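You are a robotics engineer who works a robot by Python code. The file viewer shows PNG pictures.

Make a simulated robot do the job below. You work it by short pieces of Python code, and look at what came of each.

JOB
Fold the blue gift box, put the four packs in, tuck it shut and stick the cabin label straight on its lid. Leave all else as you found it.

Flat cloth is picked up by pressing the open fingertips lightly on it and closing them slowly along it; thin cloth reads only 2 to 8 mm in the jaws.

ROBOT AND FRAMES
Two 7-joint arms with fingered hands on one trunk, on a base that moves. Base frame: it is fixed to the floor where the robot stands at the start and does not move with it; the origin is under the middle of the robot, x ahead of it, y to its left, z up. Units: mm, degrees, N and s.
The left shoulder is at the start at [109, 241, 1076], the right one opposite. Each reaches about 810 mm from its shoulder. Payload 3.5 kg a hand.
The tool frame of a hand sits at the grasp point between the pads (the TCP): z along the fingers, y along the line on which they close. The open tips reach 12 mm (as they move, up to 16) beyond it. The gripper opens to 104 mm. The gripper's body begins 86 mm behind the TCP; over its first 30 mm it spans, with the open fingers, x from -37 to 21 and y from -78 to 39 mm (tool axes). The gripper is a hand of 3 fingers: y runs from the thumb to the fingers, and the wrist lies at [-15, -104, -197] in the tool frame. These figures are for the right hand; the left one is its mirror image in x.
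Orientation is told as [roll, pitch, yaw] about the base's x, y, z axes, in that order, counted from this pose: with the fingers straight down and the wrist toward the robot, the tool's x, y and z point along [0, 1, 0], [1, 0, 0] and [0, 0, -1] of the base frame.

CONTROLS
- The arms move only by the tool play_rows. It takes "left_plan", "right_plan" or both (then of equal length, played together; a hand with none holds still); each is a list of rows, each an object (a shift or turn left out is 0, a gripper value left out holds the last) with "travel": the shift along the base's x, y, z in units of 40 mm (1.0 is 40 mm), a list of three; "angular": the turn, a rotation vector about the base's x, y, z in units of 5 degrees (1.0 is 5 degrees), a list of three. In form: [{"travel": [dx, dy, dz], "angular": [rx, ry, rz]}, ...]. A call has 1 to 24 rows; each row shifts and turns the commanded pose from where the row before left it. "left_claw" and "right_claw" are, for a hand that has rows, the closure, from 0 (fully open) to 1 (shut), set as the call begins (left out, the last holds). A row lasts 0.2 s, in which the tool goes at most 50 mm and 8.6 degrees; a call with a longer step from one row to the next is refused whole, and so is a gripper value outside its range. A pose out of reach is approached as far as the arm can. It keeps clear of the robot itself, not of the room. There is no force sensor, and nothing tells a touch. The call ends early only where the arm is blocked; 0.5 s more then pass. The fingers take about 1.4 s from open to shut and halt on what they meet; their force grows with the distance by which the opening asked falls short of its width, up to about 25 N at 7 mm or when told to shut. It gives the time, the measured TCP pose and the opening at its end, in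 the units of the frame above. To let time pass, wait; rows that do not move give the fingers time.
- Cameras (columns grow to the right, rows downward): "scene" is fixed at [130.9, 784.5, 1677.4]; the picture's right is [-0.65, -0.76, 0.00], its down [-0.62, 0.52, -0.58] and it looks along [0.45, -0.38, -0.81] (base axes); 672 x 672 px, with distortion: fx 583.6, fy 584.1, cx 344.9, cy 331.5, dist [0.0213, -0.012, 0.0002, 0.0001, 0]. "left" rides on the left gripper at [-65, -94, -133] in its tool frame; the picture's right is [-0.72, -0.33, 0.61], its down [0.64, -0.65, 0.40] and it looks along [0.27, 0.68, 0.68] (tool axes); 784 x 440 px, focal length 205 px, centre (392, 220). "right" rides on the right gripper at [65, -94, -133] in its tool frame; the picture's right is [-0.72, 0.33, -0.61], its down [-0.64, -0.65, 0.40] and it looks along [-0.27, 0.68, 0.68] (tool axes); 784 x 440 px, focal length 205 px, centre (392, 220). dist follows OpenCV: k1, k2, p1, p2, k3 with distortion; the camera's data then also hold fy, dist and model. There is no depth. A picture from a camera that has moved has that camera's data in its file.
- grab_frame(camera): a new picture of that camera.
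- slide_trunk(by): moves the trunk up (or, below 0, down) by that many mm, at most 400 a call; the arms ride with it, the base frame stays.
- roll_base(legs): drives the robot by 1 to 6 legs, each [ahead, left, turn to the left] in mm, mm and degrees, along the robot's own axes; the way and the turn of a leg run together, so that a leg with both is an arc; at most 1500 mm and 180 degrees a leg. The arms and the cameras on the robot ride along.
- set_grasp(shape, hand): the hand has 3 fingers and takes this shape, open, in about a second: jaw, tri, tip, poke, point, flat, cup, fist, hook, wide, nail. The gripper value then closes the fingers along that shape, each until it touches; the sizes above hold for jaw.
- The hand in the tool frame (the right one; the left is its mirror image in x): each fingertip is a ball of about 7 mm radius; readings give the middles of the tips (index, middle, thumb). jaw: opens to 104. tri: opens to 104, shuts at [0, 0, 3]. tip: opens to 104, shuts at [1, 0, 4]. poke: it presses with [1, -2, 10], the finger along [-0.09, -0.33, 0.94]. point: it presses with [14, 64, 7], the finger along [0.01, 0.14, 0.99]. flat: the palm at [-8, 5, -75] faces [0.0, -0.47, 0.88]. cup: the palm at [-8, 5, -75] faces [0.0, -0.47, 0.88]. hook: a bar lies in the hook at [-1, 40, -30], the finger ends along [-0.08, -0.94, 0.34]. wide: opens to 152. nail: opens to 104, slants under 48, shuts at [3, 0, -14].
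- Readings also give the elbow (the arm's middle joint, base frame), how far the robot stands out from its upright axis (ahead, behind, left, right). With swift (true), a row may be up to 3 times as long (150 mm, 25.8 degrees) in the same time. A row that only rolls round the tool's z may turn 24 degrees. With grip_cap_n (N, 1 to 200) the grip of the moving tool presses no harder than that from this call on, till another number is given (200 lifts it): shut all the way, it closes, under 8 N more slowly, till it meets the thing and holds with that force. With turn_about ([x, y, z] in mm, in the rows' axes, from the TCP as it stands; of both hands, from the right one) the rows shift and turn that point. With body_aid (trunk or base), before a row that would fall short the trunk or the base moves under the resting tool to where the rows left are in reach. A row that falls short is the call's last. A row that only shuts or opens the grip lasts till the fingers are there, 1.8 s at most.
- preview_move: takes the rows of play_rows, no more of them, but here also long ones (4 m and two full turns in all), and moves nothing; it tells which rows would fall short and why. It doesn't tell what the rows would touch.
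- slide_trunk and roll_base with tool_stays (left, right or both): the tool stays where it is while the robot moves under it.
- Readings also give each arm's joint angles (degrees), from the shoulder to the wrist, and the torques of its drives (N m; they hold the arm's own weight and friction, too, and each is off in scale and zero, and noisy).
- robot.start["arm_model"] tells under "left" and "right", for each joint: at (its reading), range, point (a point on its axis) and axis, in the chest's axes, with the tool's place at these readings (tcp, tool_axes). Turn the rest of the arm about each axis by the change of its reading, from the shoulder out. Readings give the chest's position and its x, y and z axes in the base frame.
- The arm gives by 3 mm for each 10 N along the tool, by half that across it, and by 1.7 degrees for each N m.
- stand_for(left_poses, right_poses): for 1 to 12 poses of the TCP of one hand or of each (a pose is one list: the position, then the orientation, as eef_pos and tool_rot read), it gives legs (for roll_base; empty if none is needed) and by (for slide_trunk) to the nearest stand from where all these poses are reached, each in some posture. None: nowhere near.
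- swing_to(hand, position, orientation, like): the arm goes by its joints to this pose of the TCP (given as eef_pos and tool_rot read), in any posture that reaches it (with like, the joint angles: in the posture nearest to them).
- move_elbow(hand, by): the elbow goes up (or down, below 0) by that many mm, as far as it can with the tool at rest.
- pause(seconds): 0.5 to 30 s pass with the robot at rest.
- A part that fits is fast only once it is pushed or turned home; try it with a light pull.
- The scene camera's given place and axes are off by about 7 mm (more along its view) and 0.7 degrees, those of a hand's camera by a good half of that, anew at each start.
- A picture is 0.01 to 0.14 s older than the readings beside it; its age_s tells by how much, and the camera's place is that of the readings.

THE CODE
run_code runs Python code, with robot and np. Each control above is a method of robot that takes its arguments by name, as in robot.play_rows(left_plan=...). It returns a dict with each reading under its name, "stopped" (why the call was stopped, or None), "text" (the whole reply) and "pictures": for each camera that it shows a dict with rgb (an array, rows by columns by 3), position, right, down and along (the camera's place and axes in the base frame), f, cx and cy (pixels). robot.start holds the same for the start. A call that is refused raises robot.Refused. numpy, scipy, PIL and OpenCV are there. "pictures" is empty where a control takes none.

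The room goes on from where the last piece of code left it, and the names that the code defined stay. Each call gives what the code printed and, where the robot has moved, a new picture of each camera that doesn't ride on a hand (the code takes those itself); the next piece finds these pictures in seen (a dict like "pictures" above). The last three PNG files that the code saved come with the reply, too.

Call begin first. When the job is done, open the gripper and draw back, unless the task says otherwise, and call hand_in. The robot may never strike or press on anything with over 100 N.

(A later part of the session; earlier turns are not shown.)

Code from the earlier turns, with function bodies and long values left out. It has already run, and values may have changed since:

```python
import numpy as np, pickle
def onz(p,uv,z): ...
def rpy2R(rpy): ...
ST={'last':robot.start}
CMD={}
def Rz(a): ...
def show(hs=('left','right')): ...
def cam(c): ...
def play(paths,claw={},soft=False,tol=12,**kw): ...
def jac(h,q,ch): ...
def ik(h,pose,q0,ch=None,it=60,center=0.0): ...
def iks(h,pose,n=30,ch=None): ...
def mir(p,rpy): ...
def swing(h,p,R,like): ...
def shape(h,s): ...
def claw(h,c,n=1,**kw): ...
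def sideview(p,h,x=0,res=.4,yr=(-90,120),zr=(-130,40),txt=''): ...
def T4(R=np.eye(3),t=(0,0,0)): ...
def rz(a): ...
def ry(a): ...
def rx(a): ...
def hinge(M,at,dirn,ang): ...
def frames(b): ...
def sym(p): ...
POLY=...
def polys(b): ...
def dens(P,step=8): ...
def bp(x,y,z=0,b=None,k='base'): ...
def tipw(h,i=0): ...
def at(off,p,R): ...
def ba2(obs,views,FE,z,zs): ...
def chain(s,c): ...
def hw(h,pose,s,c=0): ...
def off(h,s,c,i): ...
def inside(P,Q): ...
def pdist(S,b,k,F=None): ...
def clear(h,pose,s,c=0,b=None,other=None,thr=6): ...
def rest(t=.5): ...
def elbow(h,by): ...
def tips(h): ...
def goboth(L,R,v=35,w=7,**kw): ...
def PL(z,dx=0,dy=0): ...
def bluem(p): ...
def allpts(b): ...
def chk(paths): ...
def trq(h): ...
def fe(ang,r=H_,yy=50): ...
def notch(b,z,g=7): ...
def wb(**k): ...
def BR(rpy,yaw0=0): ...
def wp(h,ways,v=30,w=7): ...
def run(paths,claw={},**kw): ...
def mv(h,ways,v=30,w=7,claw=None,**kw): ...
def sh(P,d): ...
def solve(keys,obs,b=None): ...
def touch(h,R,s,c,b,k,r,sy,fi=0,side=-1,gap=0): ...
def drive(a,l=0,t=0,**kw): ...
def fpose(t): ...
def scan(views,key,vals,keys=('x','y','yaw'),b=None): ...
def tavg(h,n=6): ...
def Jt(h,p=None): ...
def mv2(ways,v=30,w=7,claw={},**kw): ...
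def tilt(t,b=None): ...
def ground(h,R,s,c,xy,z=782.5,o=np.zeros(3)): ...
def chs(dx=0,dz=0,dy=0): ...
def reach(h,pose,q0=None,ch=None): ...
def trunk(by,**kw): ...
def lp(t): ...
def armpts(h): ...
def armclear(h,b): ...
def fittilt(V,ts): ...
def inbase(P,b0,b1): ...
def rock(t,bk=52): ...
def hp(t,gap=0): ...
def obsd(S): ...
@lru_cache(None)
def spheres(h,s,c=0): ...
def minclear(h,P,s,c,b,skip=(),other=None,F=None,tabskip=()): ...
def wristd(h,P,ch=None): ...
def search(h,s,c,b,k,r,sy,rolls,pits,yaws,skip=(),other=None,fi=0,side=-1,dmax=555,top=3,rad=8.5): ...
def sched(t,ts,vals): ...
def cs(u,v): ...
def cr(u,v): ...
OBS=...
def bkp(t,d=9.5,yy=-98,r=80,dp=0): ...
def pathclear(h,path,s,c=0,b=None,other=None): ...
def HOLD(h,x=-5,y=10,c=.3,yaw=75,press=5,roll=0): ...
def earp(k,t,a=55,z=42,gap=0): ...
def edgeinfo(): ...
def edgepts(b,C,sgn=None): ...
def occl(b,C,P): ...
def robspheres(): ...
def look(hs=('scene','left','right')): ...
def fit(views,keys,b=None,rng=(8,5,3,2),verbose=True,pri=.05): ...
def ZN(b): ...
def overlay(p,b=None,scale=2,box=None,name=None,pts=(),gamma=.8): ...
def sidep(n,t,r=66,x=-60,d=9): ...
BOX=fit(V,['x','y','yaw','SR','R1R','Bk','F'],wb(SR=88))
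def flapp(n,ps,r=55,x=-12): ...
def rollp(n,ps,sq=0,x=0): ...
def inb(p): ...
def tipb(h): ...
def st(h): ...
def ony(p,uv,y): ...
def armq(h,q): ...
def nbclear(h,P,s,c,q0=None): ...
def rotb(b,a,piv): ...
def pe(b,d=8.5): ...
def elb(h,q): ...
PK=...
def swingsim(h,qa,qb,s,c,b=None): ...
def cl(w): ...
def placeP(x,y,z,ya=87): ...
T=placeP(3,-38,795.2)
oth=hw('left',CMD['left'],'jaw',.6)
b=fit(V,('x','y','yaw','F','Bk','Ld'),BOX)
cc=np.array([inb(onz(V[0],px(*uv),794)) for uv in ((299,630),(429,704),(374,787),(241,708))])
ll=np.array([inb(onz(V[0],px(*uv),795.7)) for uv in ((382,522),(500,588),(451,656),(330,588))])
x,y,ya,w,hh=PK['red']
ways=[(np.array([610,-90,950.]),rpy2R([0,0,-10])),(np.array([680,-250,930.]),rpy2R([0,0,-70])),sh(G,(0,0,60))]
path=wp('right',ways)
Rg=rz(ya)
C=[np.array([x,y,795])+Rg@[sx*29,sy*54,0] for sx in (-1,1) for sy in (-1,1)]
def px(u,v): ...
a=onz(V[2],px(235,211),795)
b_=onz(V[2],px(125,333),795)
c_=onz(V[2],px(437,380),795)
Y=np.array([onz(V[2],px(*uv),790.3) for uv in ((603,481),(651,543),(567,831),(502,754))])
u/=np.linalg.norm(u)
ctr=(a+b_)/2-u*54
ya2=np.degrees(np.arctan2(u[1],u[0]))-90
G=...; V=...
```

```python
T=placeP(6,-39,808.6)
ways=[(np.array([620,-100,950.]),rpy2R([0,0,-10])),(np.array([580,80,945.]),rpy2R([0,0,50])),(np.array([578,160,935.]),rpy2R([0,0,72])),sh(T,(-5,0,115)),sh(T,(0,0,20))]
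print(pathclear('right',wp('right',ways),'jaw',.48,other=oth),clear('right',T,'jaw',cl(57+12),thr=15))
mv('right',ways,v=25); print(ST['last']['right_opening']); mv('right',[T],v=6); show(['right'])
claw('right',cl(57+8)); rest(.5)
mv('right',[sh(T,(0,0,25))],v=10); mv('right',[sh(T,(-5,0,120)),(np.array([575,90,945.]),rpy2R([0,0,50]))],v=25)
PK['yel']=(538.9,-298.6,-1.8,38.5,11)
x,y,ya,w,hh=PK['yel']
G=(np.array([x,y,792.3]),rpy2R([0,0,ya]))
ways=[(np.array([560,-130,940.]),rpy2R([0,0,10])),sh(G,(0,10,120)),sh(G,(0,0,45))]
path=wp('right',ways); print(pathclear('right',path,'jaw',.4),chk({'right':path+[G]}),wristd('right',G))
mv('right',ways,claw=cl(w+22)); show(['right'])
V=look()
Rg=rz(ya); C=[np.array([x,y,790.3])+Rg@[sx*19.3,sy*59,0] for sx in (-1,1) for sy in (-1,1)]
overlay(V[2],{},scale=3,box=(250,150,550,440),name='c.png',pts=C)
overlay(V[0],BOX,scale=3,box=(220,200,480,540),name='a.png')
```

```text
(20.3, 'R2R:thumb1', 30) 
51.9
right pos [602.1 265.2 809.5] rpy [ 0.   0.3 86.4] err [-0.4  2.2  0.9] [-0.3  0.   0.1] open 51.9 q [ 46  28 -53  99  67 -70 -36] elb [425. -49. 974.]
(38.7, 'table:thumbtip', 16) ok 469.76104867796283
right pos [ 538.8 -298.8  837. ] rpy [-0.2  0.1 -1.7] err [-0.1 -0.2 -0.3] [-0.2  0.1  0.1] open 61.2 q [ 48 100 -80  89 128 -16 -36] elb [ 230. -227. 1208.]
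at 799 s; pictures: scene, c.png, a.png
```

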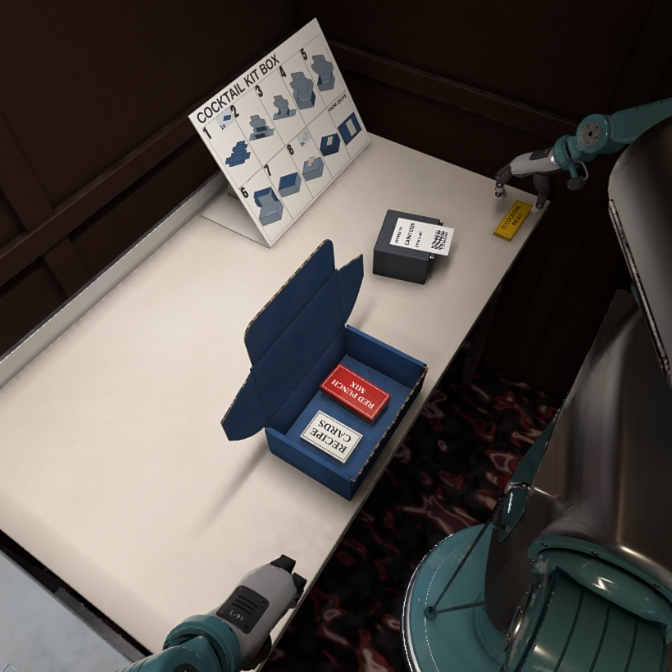

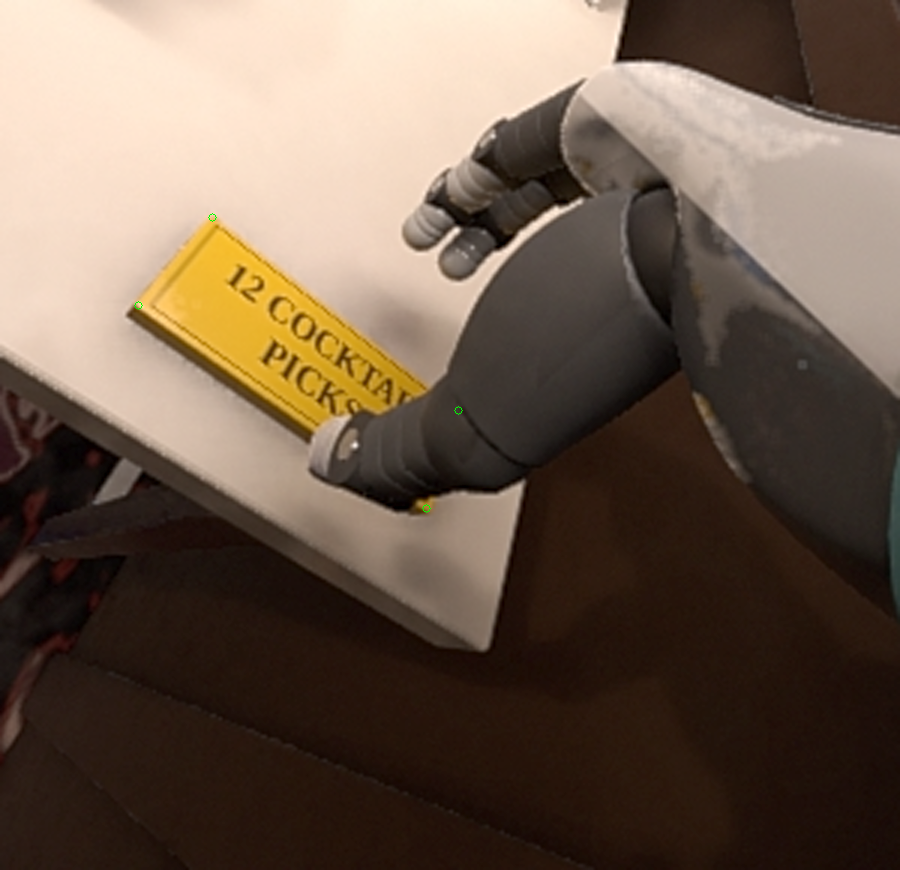

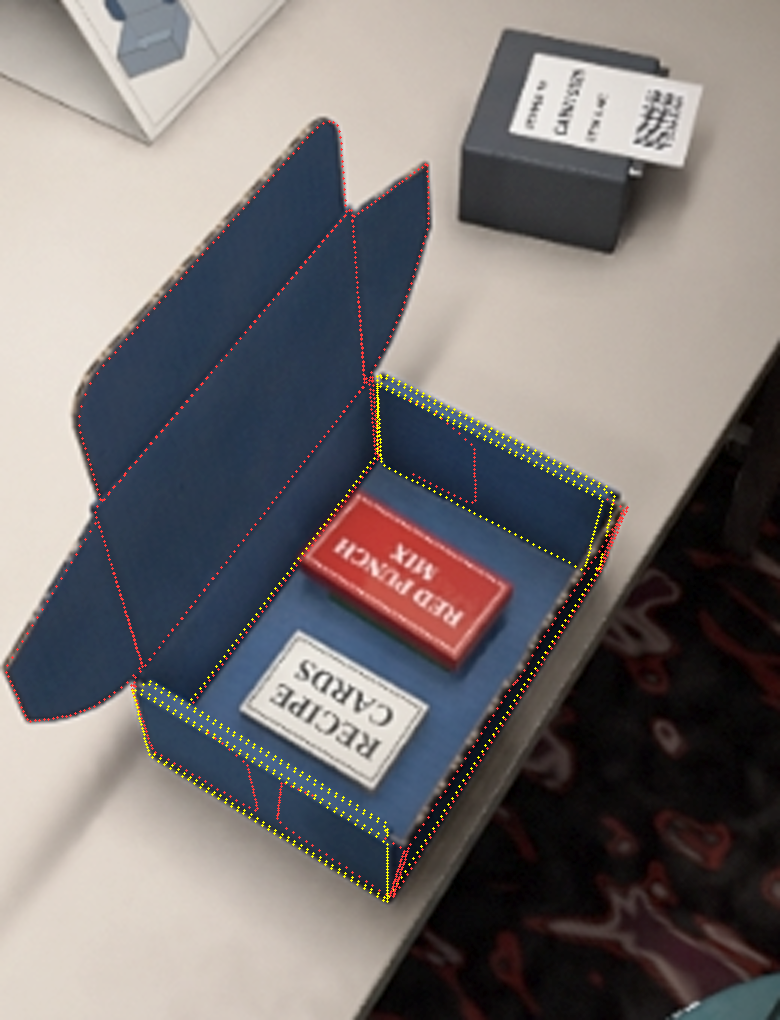

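```python
elbow('right',-130); show(['right'])
mv('right',[sh(G,(0,0,14))],v=20); mv('right',[sh(G,(0,0,-.3))],v=6)
show(['right'])
claw('right',1,grip_cap_n=8); rest(.5)
print(tips('right'),ST['last']['right_opening'])
mv('right',[sh(G,(0,0,30))],v=10); mv('right',[sh(G,(0,10,135))],v=25)
print(tips('right'),ST['last']['right_opening']); show(['right'])
V=look()
overlay(V[2],{},scale=1.5,name='b.png')
```

```text
right pos [ 538.7 -298.8  836.7] rpy [-0.2  0.2 -1.7] err [-0.2 -0.2 -0.6] [-0.2  0.2  0.1] open 61.2 q [ 147  117 -143   89   82  -48  -20] elb [ 181. -205. 1080.]
right pos [ 538.1 -298.   792.3] rpy [-0.2  0.1 -1.7] err [-0.8  0.6  0.3] [-0.2  0.1  0.1] open 61.2 q [ 165  130 -147   84   71  -56  -29] elb [ 193. -172. 1008.]
[[  6.3  23.    4.3]
 [-10.9  23.2   3.5]
 [  0.5 -26.6   2.9]] 35.4
[[  6.3  23.    4.3]
 [-10.9  23.5   4.4]
 [  0.5 -26.6   2.9]] 34.7
right pos [ 538.5 -289.6  928.1] rpy [-0.2  0.1 -1.7] err [-0.4 -1.   0.8] [-0.2  0.1  0.1] open 34.7 q [ 143  117 -125   98   80  -62  -13] elb [ 172. -210. 1095.]
at 809 s; pictures: scene, b.png
```

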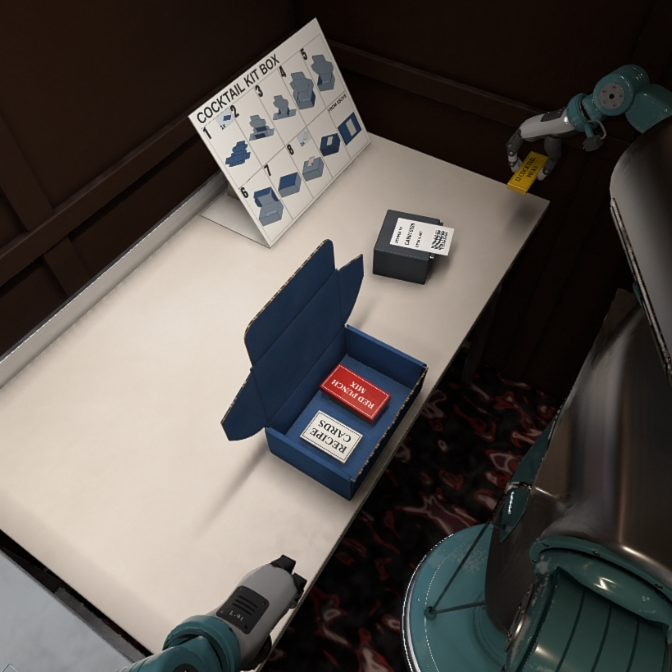

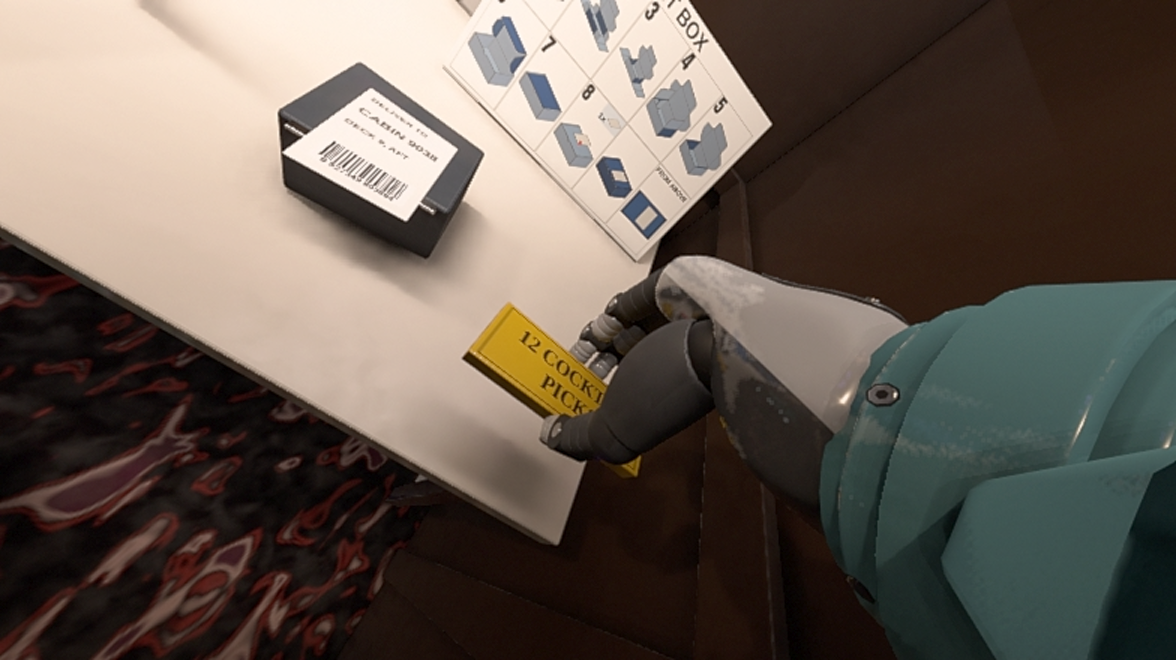

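```python
VL1=V[2]; OBS.pop('yel',None)
T=placeP(7,43,807.6)
ways=[(np.array([570,-130,940.]),rpy2R([0,0,15])),(np.array([585,60,935.]),rpy2R([0,0,50]))]
print(chk({'right':wp('right',ways+[(np.array([580,160,930.]),rpy2R([0,0,72])),sh(T,(-5,0,115)),T])}))
mv('right',ways,v=25); show(['right'])
```

```text
ok
right pos [583.8  59.  935.9] rpy [-0.3  0.3 50. ] err [-1.2 -1.   0.9] [-0.4 -0.   0. ] open 34.3 q [ 122   77 -126  128   86  -40    0] elb [ 330. -217. 1201.]
at 813 s; pictures: scene
```

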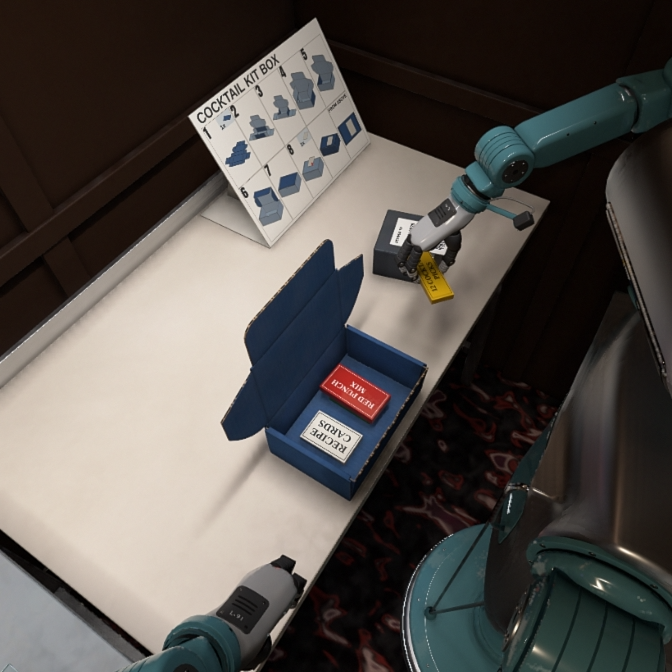

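```python
elbow('right',-130); show(['right'])
ways=[(np.array([580,160,930.]),rpy2R([0,0,72])),sh(T,(-5,0,115)),sh(T,(0,0,20))]
print(pathclear('right',wp('right',ways),'jaw',.65,other=oth),clear('right',T,'jaw',cl(38.5+10),thr=15))
mv('right',ways,v=25); print(ST['last']['right_opening']); mv('right',[T],v=6); show(['right'])
claw('right',cl(38.5+9)); rest(.5)
mv('right',[sh(T,(0,0,25))],v=10); mv('right',[sh(T,(-5,0,120)),(np.array([560,110,945.]),rpy2R([0,0,70]))],v=25)
V=look(); b=fit(V,('x','y','yaw','F','Bk','Ld'),BOX)
overlay(V[0],b,scale=3,box=(220,200,480,540),name='a.png')
overlay(V[2],b,scale=1.5,name='b.png'); show()
```

```text
right pos [584.4  59.4 935.6] rpy [-0.3  0.2 50. ] err [-0.6 -0.6  0.6] [-0.3 -0.1  0. ] open 34.3 q [ 30  66 -22 127  77 -68  -6] elb [ 317. -199. 1068.]
(13.1, 'R2L:middle1', 14) BL:middle1/12.2 R2L:middle1/8.6
33.7
right pos [605.5 344.7 808. ] rpy [-0.3  0.  86.1] err [ 0.9 -0.2  0.4] [-0.  -0.3 -0.1] open 33.7 q [ 50  16 -58  92  60 -69 -30] elb [449.  14. 968.]
x=596.8(0.1) y=302.5(0.1) yaw=-0.7(0.0) F=83.5(0.2) Bk=87.0(0.2) Ld=0.6(0.3) n [599, 354, 317] med 0.71
left pos [481.2 642.1 997.3] rpy [  0.1  -0.1 -85.2] err [-1.5 -0.1 -2. ] [-0.1 -0.   0. ] open 40.1 q [  6  63  24 126 110 -99 -48] elb [ 260.  829. 1058.]
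right pos [558.  109.7 945.2] rpy [ 0.1  0.  70.1] err [-2.  -0.3  0.2] [0.  0.1 0.1] open 47.1 q [ 39  59 -28 128  84 -76 -19] elb [ 351. -177. 1050.]
at 826 s; pictures: scene, a.png, b.png
```

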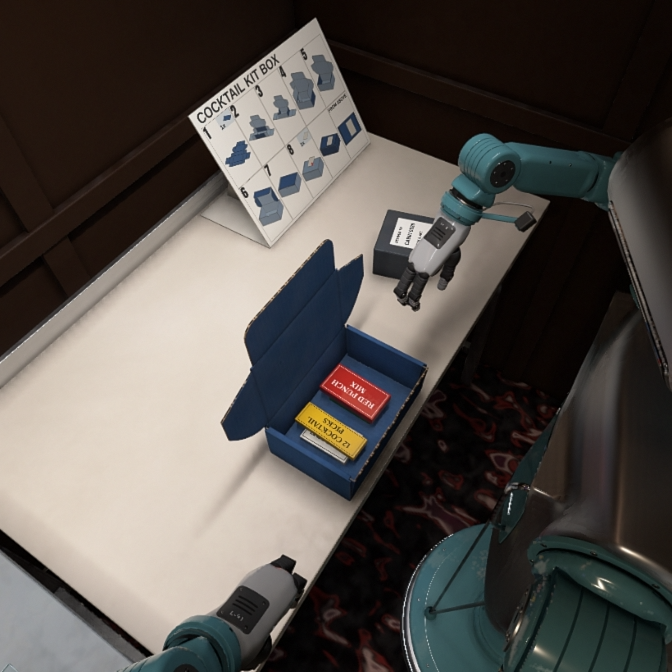

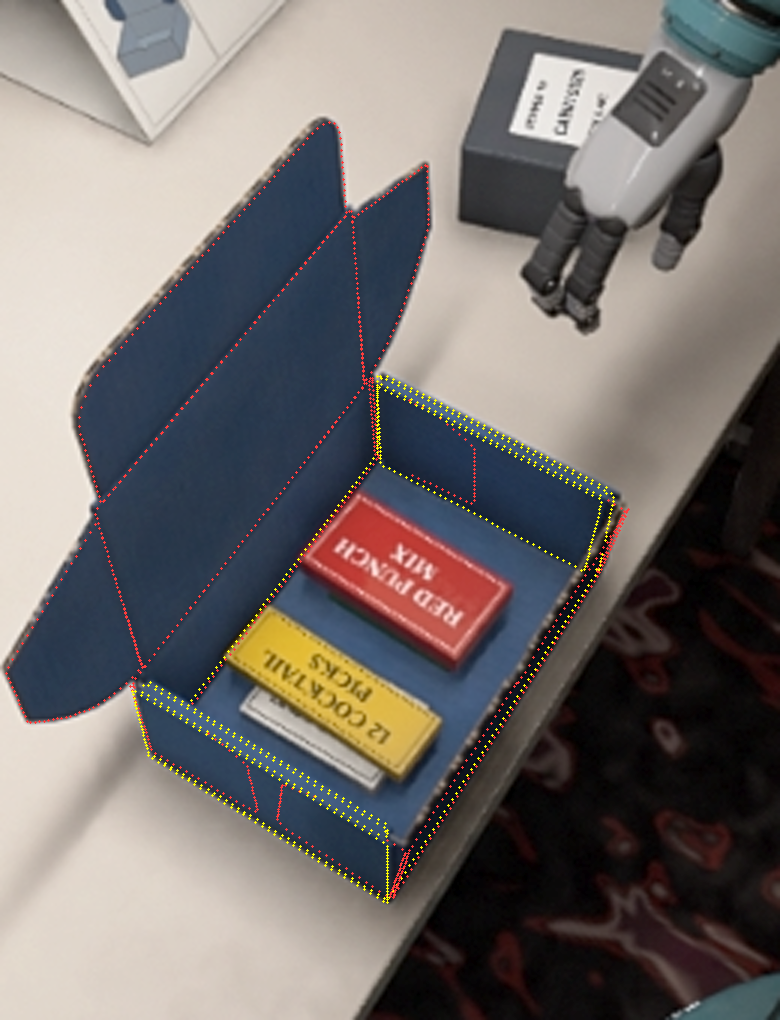

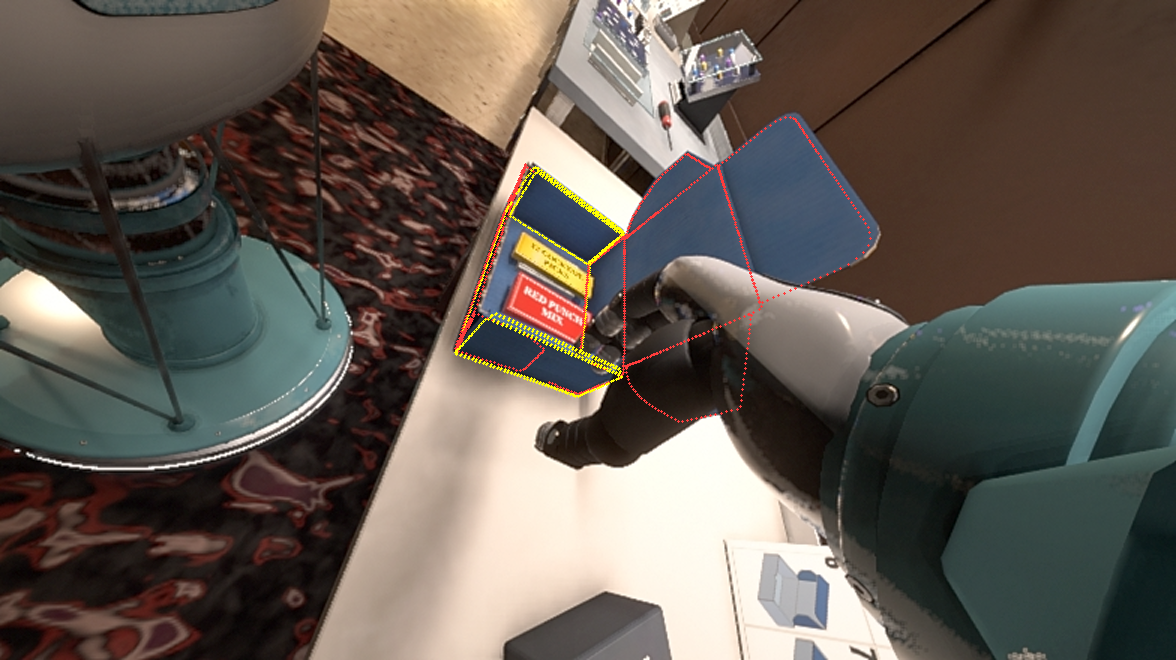

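```python
BOX.update(x=596.8,y=302.3,yaw=-.7,F=84,Bk=87.1,Ld=.5)
def dustp(n,D,a=54,hh=102,lag=None,lean=0,roll=0):
    h='right' if n=='R' else 'left'; sg=1 if n=='R' else -1; k='D'+n
    ys=np.sign(POLY[k][0][1]); b=wb(**{k:D,'Ld':BOX['Ld']+lean})
    yaw=np.interp(D,[0,90,125],[170,95,80]) if lag is None else 180-D+lag
    R=Rz(BOX['yaw'])@Rz(sg*yaw)@rpy2R([roll*sg,0,0])
    return at(np.array([0,0,3.5]),bp(a,ys*hh,0,b,k),R)
for n,h in (('R','right'),('L','left')):
  for roll in (0,-20,20):
    q=ST['last'][h+'_joint angles']; print(n,'roll',roll)
    for D in (125,90,60,30,0):
        P=dustp(n,D,roll=roll); q,e,m,_=ik(h,P,q,None,center=1)
        print('  ',D,np.round(P[0]),q.round().astype(int),round(e),round(m),round(wristd(h,P)),clear(h,P,'jaw',.97,wb(**{'D'+n:D}),thr=15))
```

```text
R roll 0
   125 [637. 226. 970.] [ 77  41 -66 106  89 -69 -19] 0 38 396 Tk:palm/12.8 DR:indextip/-5.3
   90 [627. 195. 970.] [ 77  43 -64 102 101 -75 -40] 0 40 410 DR:thumbtip/-3.8
   60 [634. 168. 970.] [ 83  39 -69  88 112 -88 -71] 0 27 458 DR:thumbtip/-3.8
   30 [653. 148. 969.] [  90   30  -79   70  118 -102 -100] 0 13 507 DR:thumbtip/-3.8
   0 [680. 140. 968.] [  96   18  -88   50  115 -115 -130] 0 0 549 DR:middletip/-4.1
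R roll -20
   125 [636. 226. 970.] [ 75  45 -68 122  65 -64 -11] 0 22 331 DR:indextip/-5.0
   90 [626. 195. 970.] [ 72  51 -63 120  83 -62 -38] 0 24 341 DR:thumbtip/-3.7
   60 [633. 167. 970.] [ 71  49 -58 105 104 -75 -77] 0 39 398 DR:thumbtip/-3.8
   30 [653. 147. 969.] [  79   42  -64   85  115  -92 -107] 0 23 467 DR:thumbtip/-3.8
   0 [680. 139. 968.] [  89   28  -75   59  117 -110 -138] 0 5 533 DR:thumbtip/-3.9
R roll 20
   125 [638. 226. 970.] [ 76  34 -62  87 105 -80 -25] 0 35 461 Ld:middle0/-0.0 Tk:palm/-14.5 DR:indextip/-5.2
   90 [628. 195. 970.] [ 80  33 -67  81 112 -88 -41] 0 27 479 Tk:palm/-2.5 DR:thumbtip/-3.9
   60 [635. 168. 970.] [  88   26  -78   65  119 -103  -68] 0 12 520 Tk:palm/-0.8 DR:thumbtip/-3.8
   30 [654. 149. 969.] [  95   15  -90   48  119 -115  -98] 2 0 553 Tk:palm/-0.6 DR:thumbtip/-3.7
   0 [681. 141. 968.] [  99    1 -105   30  115 -115 -132] 40 0 574 Tk:palm/-1.6 DR:middletip/-4.1
L roll 0
   125 [639. 378. 970.] [ 78  36 -67 103  89 -69 -19] 0 41 406 Tk:palm/12.8 DL:indextip/-5.3
   90 [630. 409. 970.] [ 78  38 -66  99 100 -75 -40] 0 40 420 DL:thumbtip/-3.8
   60 [637. 436. 970.] [ 83  34 -70  85 112 -88 -71] 0 27 467 DL:thumbtip/-3.8
   30 [657. 455. 969.] [  91   25  -79   66  117 -103 -100] 0 12 517 DL:thumbtip/-3.8
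   0 [684. 462. 968.] [  96   12  -89   44  114 -115 -133] 4 0 559 DL:middletip/-4.1
L roll -20
   125 [638. 378. 970.] [ 76  40 -69 120  65 -65 -11] 0 24 341 DL:indextip/-5.0
   90 [629. 409. 970.] [ 74  46 -65 117  82 -62 -37] 0 27 351 DL:thumbtip/-3.7
   60 [636. 436. 970.] [ 73  44 -60 103 104 -75 -76] 0 40 406 DL:thumbtip/-3.8
   30 [657. 456. 969.] [  80   37  -65   82  114  -93 -107] 0 22 475 DL:thumbtip/-3.8
   0 [684. 463. 968.] [  89   23  -75   55  116 -111 -139] 0 4 541 DL:thumbtip/-3.9
L roll 20
   125 [640. 378. 970.] [ 77  29 -63  84 104 -80 -25] 0 35 471 Ld:middle0/-0.0 Tk:palm/-14.5 DL:indextip/-5.2
   90 [631. 409. 970.] [ 81  29 -67  78 112 -89 -42] 0 26 488 Tk:palm/-2.5 DL:thumbtip/-3.9
   60 [638. 435. 970.] [  89   21  -78   61  118 -103  -69] 0 12 529 Tk:palm/-0.8 DL:thumbtip/-3.8
   30 [658. 454. 969.] [  95    8  -91   41  118 -115 -100] 9 0 563 Tk:palm/-0.6 DL:thumbtip/-3.7
   0 [684. 461. 968.] [  94   -8  -83   17   87 -115 -138] 71 0 585 Tk:palm/-1.6 DL:middletip/-4.1
at 826 s; pictures: none, as the robot has not moved
```

```python
def dustp(n,D,a=54,hh=102,lean=None,roll=-20):
    h='right' if n=='R' else 'left'; sg=1 if n=='R' else -1; k='D'+n
    lean=np.interp(D,[0,15,45,80,125],[0,5,6,2,0]) if lean is None else lean
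    ys=np.sign(POLY[k][0][1]); b=wb(**{k:D,'Ld':BOX['Ld']+lean})
    yaw=np.interp(D,[0,30,90,125],[168,148,96,76])
    R=Rz(BOX['yaw'])@Rz(sg*yaw)@rpy2R([roll*sg,0,0])
    return at(np.array([0,0,3.5]),bp(a,ys*hh,0,b,k),R)
HP=placeP(-8,43,805+11.5-5,ya=-80)
ways=[sh(HP,(-20,120,150)),sh(HP,(0,0,110)),sh(HP,(0,0,18))]
print(pathclear('left',wp('left',ways),'jaw',.9),clear('left',HP,'jaw',.9,thr=25))
mv('left',ways,claw=.9); mv('left',[HP],v=6); show(['left'])
oth=hw('left',HP,'jaw',.9)
D0=dustp('R',0); up=-D0[1][:,2]
ways=[(np.array([570,90,1020.]),BR([0,0,85])),sh(D0,up*60+[-25,0,0]),sh(D0,up*55)]
path=wp('right',ways); print(pathclear('right',path,'jaw',.7,other=oth),minclear('right',D0,'jaw',.7,BOX),chk({'right':wp('right',ways+[D0]+[dustp('R',t) for t in range(10,126,10)])}))
for t in (60,90,125): print(clear('right',dustp('R',t),'jaw',.97,wb(DR=t),other=oth,thr=20))
```

```text
(29.2, 'R2L:thumb1', 15) base:indextip/19.1 table:indextip/21.2
left pos [588.  346.  818.9] rpy [  0.1  -0.3 -80.7] err [-1.3  0.6  7.4] [-0.3 -0.1  0. ] open 11.5 q [ 41  24 -49 105  59 -74 -27] elb [408. 660. 958.]
(31.7, 'DR:thumbtip', 16) (11.0, 'DR:middletip') ok
DR:thumbtip/-7.5
DR:thumbtip/-3.8
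DR:indextip/-4.5
at 831 s; pictures: scene
```

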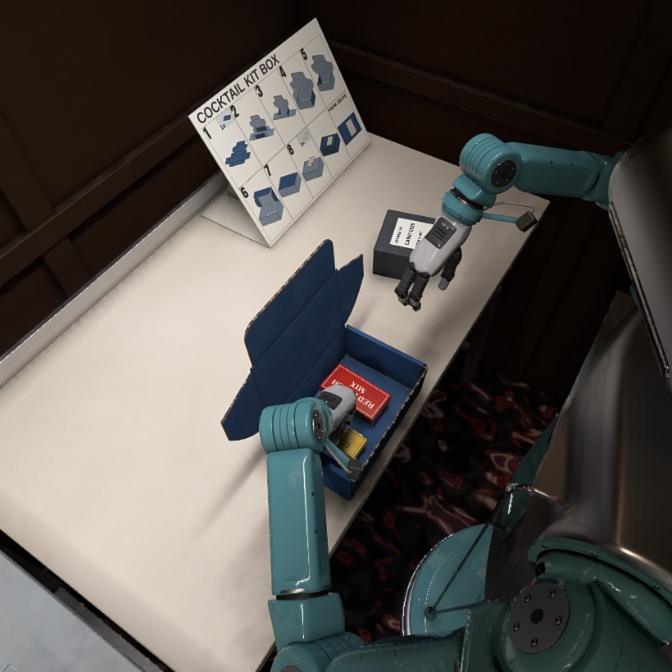

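```python
mv('left',[sh(HP,(0,0,2))],v=4)
mv('right',ways,claw=.7)
V=look(); b=fit(V,('x','y','yaw','Bk','Ld','DR'),BOX)
BOX.update(x=b['x'],y=b['y'],yaw=b['yaw'],Bk=b['Bk'],Ld=b['Ld'])
D0=dustp('R',0)
mv('right',[D0],v=12)
print([ (np.linalg.inv(frames(BOX)['DR'])@np.r_[tipw('right',i),1])[:3].round(1) for i in range(3)]); show()
V=look()
overlay(V[0],BOX,scale=3,box=(220,150,480,490),name='a.png')
overlay(V[2],BOX,scale=1.5,name='b.png')
overlay(V[1],BOX,scale=1.5,name='c.png')
```

```text
x=597.4(0.1) y=301.5(0.1) yaw=-0.2(0.0) Bk=86.4(0.3) Ld=1.4(0.4) DR=3.6(0.3) n [488, 246, 331] med 0.74
[array([56.1, 96.8, 23.7]), array([ 40.3, 102.8,  22.1]), array([ 61.5, 102.5, -21.9])]
left pos [588.3 343.7 820. ] rpy [  0.   -0.3 -80.6] err [-1.1 -1.7  6.5] [-0.3 -0.   0.1] open 9.3 q [ 41  24 -49 105  59 -73 -27] elb [406. 659. 957.]
right pos [681.4 137.4 966.4] rpy [-20.2   0.2 167.6] err [-1.2 -1.7 -1.6] [ 0.2 -0.2 -0.2] open 32.4 q [  88   29  -75   59  117 -109 -137] elb [ 517.  -47. 1142.]
at 838 s; pictures: scene, a.png, b.png, c.png
```

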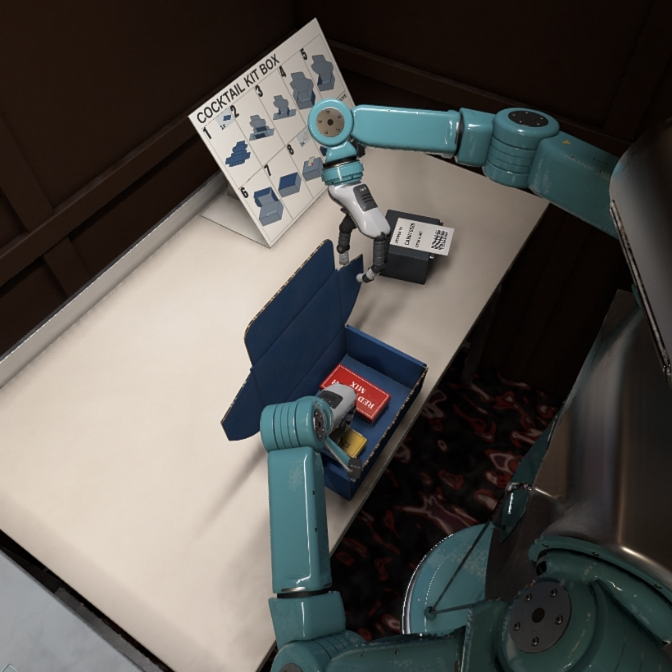

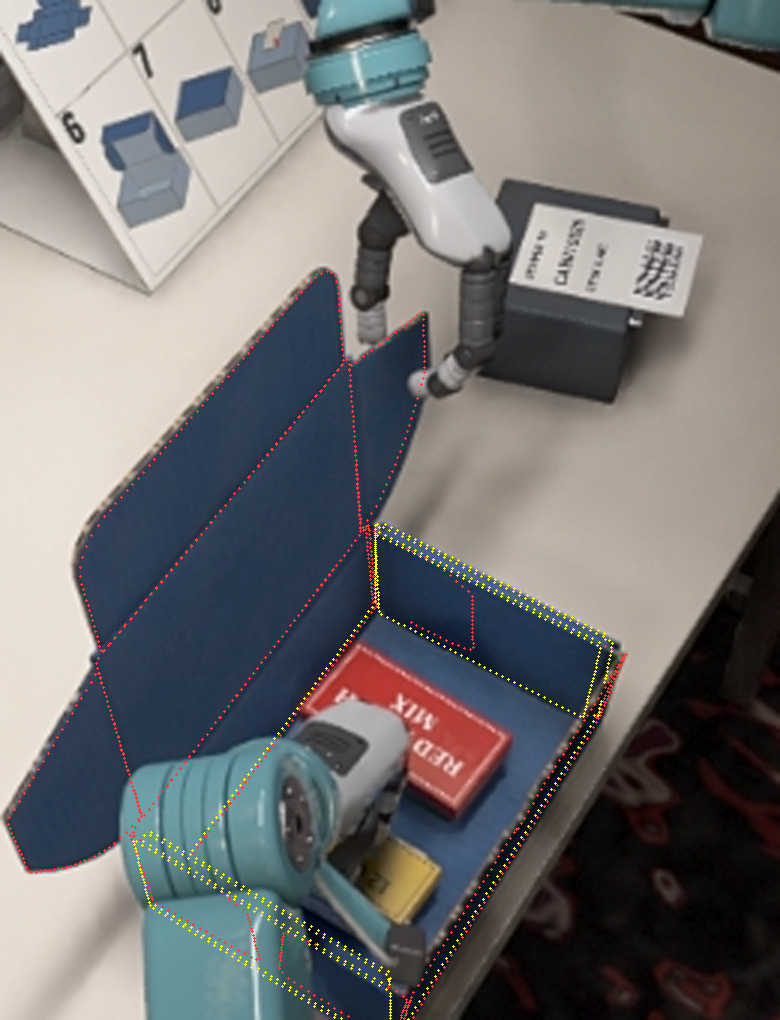

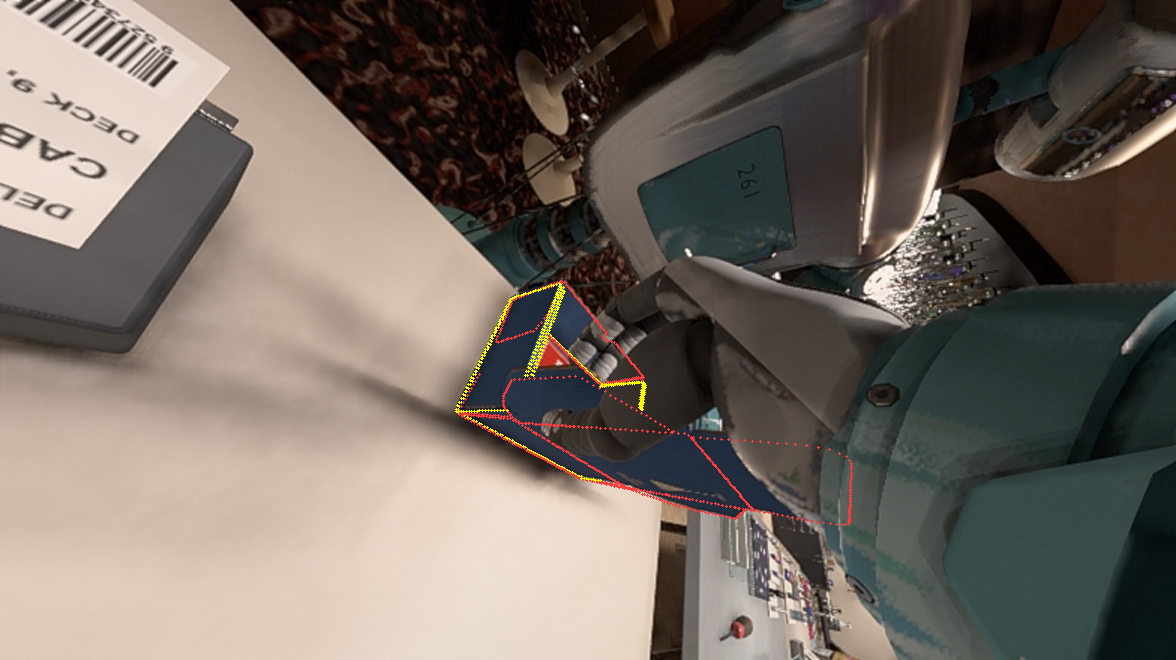

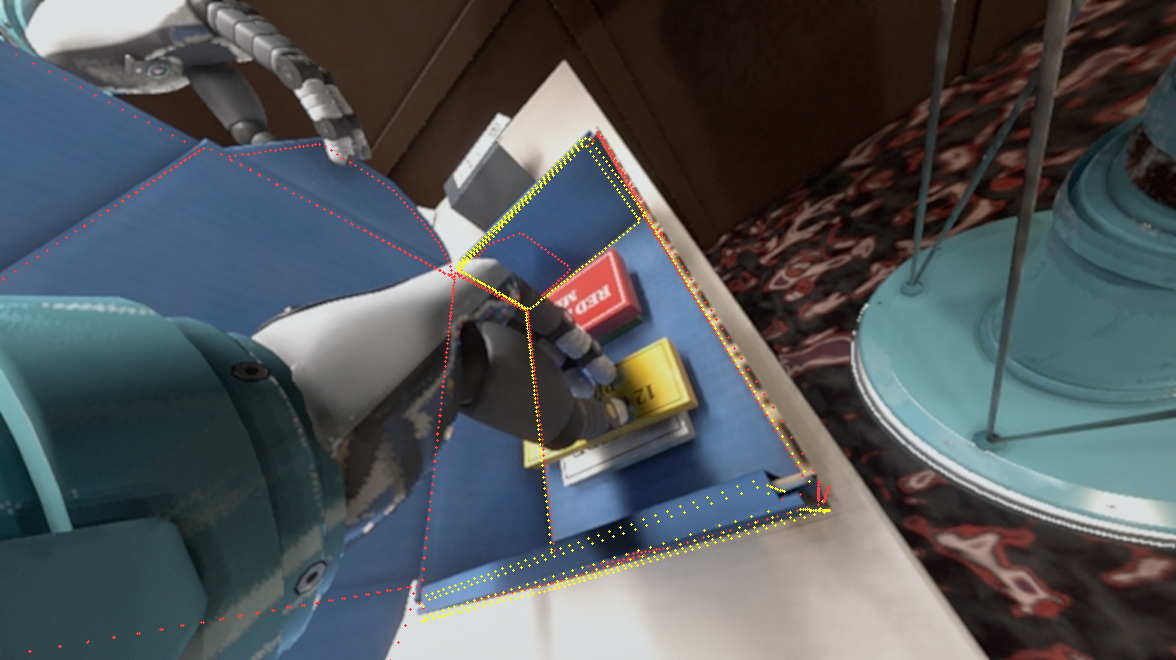

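```python
VL2=V[2]
mv('left',[sh(CMD['left'],(0,0,1))],v=4)
claw('right',1,grip_cap_n=12); rest(.5)
def inpanel(h,k,b): return [(np.linalg.inv(frames(b)[k])@np.r_[tipw(h,i),1])[:3].round(1) for i in range(3)]
print(inpanel('right','DR',BOX),ST['last']['right_opening'])
mv('right',[dustp('R',t) for t in np.arange(6,61,6)],v=8,w=5)
show()
V=look(); b=fit(V,('x','y','yaw','Bk','Ld','DR'),wb(DR=60,Ld=5))
print(inpanel('right','DR',b))
overlay(V[0],b,scale=3,box=(220,150,480,490),name='a.png')
overlay(V[1],b,scale=1.5,name='c.png')
```

```text
[array([62.1, 97.2,  6.6]), array([ 43. , 104.9,   7.3]), array([ 57.5, 101.3,  -7. ])] 0.1
left pos [588.  347.8 818.1] rpy [  0.2   0.1 -80.6] err [-1.3  2.4  3.6] [ 0.1 -0.2  0.1] open 10.9 q [ 42  24 -49 105  59 -74 -27] elb [408. 660. 954.]
right pos [626.3 166.1 965.7] rpy [-20.2  -0.2 121.8] err [-1.3 -0.7 -0.5] [ 0.3 -0.1 -0. ] open 0.1 q [ 84  53 -75 106 113 -67 -82] elb [ 440. -152. 1139.]
x=597.0(0.1) y=305.2(0.1) yaw=-1.0(0.0) Bk=90.8(0.2) Ld=0.6(0.3) DR=48.3(0.3) n [426, 261, 287] med 0.72
[array([57.1, 97.9,  7.7]), array([ 40.1, 106.1,   9.1]), array([ 52.7, 100.3,  -4.5])]
at 845 s; pictures: scene, a.png, c.png
```

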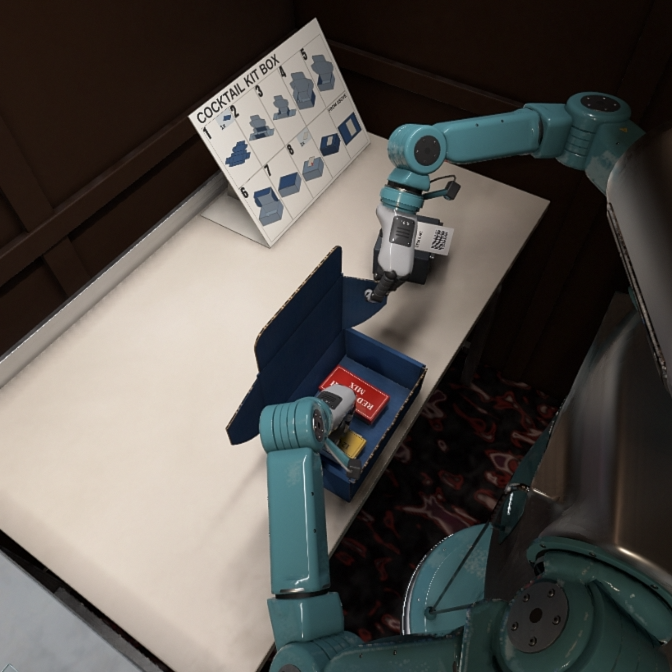

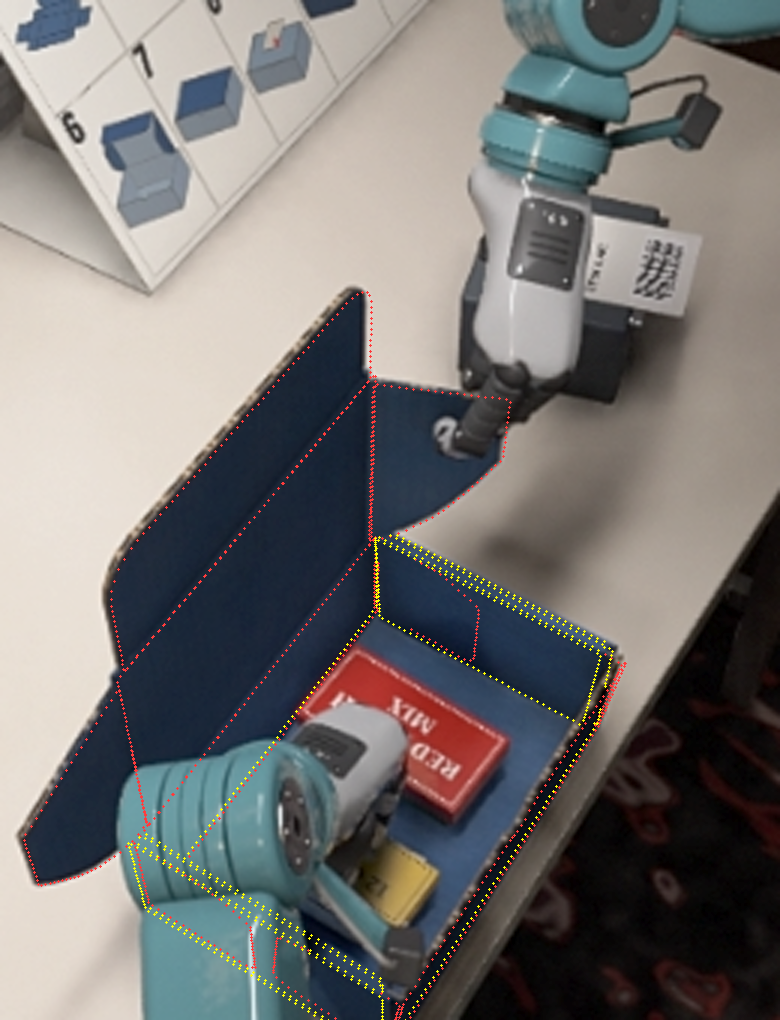

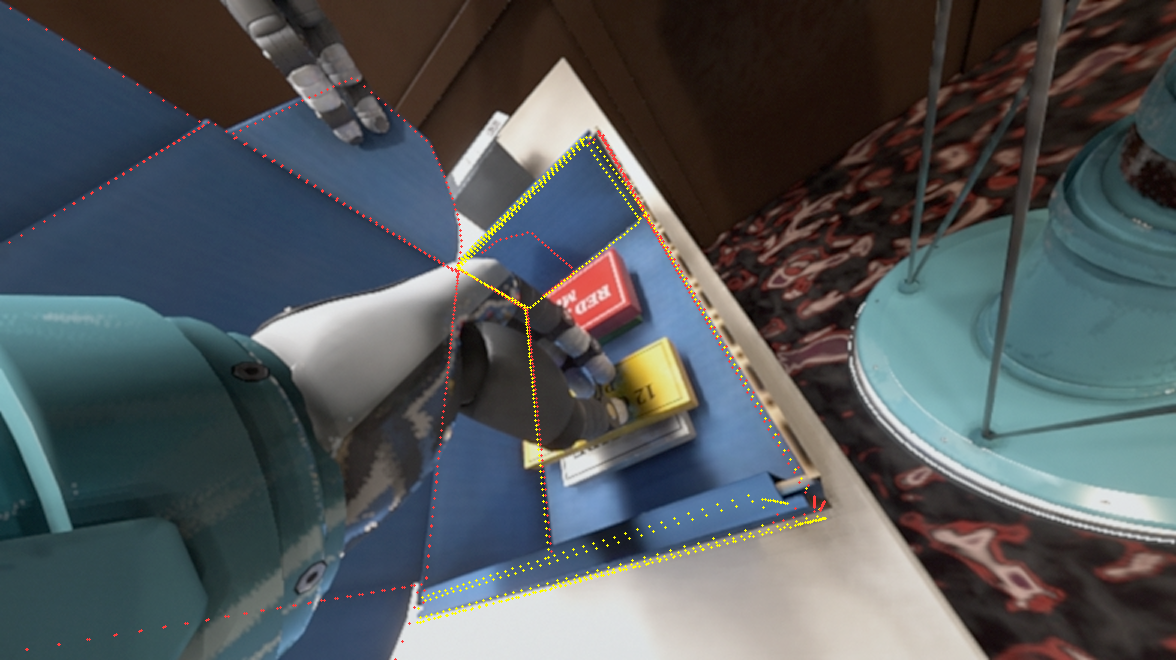

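```python
b=fit(V,('x','y','yaw','roll','z','Bk','Ld','DR'),b)
print(inpanel('right','DR',b)); print(trq('left'),trq('right'))
overlay(V[0],b,scale=4,box=(220,230,440,510),name='a.png')
overlay(V[2],b,scale=1.5,name='b.png')
```

```text
x=596.8(0.1) y=304.3(0.1) yaw=-1.0(0.0) roll=-0.6(0.1) z=781.6(0.1) Bk=92.4(0.2) Ld=-1.4(0.3) DR=46.7(0.3) n [408, 329, 276] med 0.64
[array([56.5, 95. ,  7.5]), array([ 39.5, 103.3,   8.4]), array([52.5, 97.4, -4.8])]
[5.3 0.6 1.7 2.7] [11.3 -1.2  5.2  0.6]
at 845 s; pictures: a.png, b.png
```

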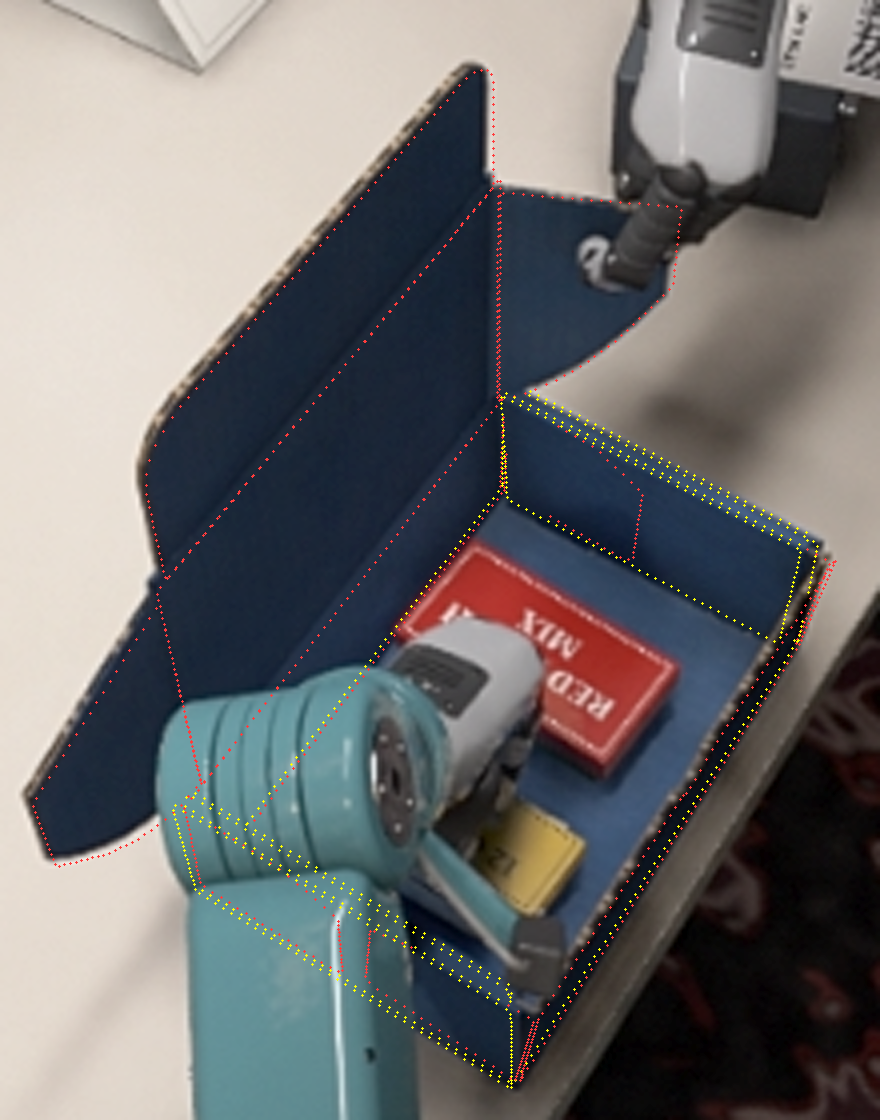

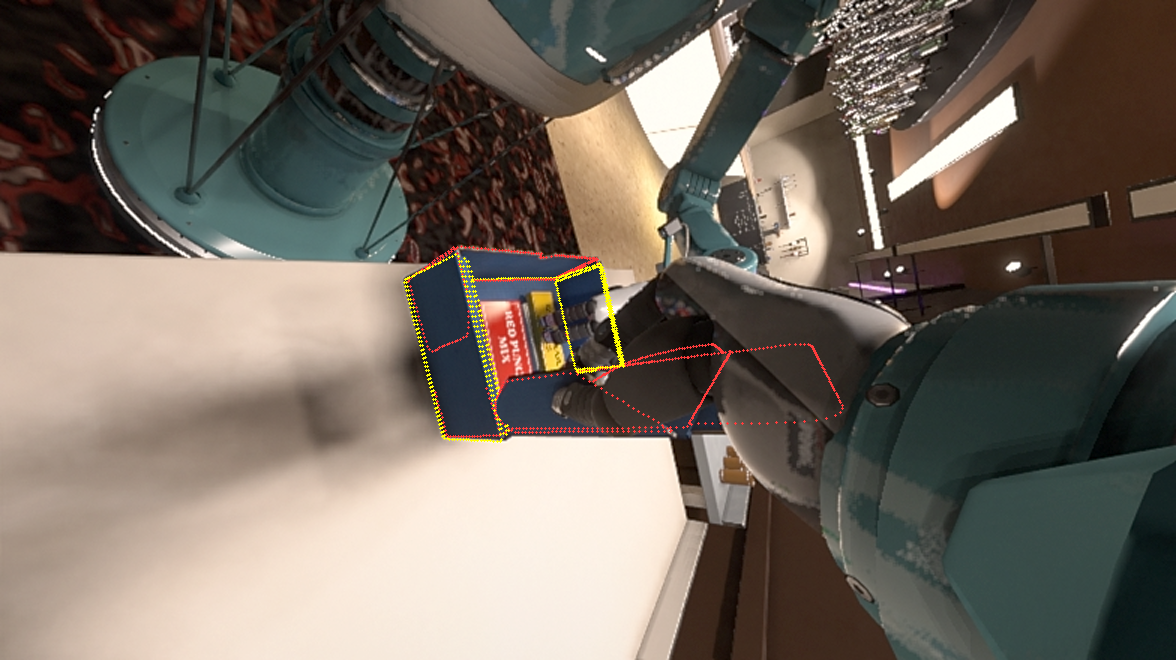

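```python
BOX.update(x=597,y=303.3,yaw=-.7)
mv('right',[dustp('R',t,a=52,lean=np.interp(t,[60,120],[4,1])) for t in np.arange(64,123,6)],v=8,w=5)
show()
V=look(); b=fit(V,('x','y','yaw','Bk','Ld','DR'),wb(DR=115,Ld=1))
print(inpanel('right','DR',b))
overlay(V[0],b,scale=3,box=(220,150,480,490),name='a.png')
overlay(V[1],b,scale=1.5,name='c.png')
```

```text
left pos [588.5 345.  817.7] rpy [  0.1  -0.1 -80.8] err [-0.9 -0.4  3.2] [-0.1 -0.1 -0.1] open 12.6 q [ 42  24 -49 105  59 -74 -27] elb [409. 660. 954.]
right pos [632.1 219.7 971. ] rpy [-20.   -0.2  79.2] err [-0.9 -0.8  2.2] [ 0.2 -0.  -0.1] open 0.1 q [ 89  49 -83 124  68 -55  -6] elb [ 460. -134. 1146.]
x=598.4(0.1) y=305.6(0.1) yaw=-0.2(0.0) Bk=88.6(0.2) Ld=-1.2(0.3) DR=109.7(0.2) n [421, 228, 353] med 0.69
[array([58.8, 99. ,  6.4]), array([ 44.5, 108.8,  11.5]), array([ 53. , 103.1,  -7.2])]
at 849 s; pictures: scene, a.png, c.png
```

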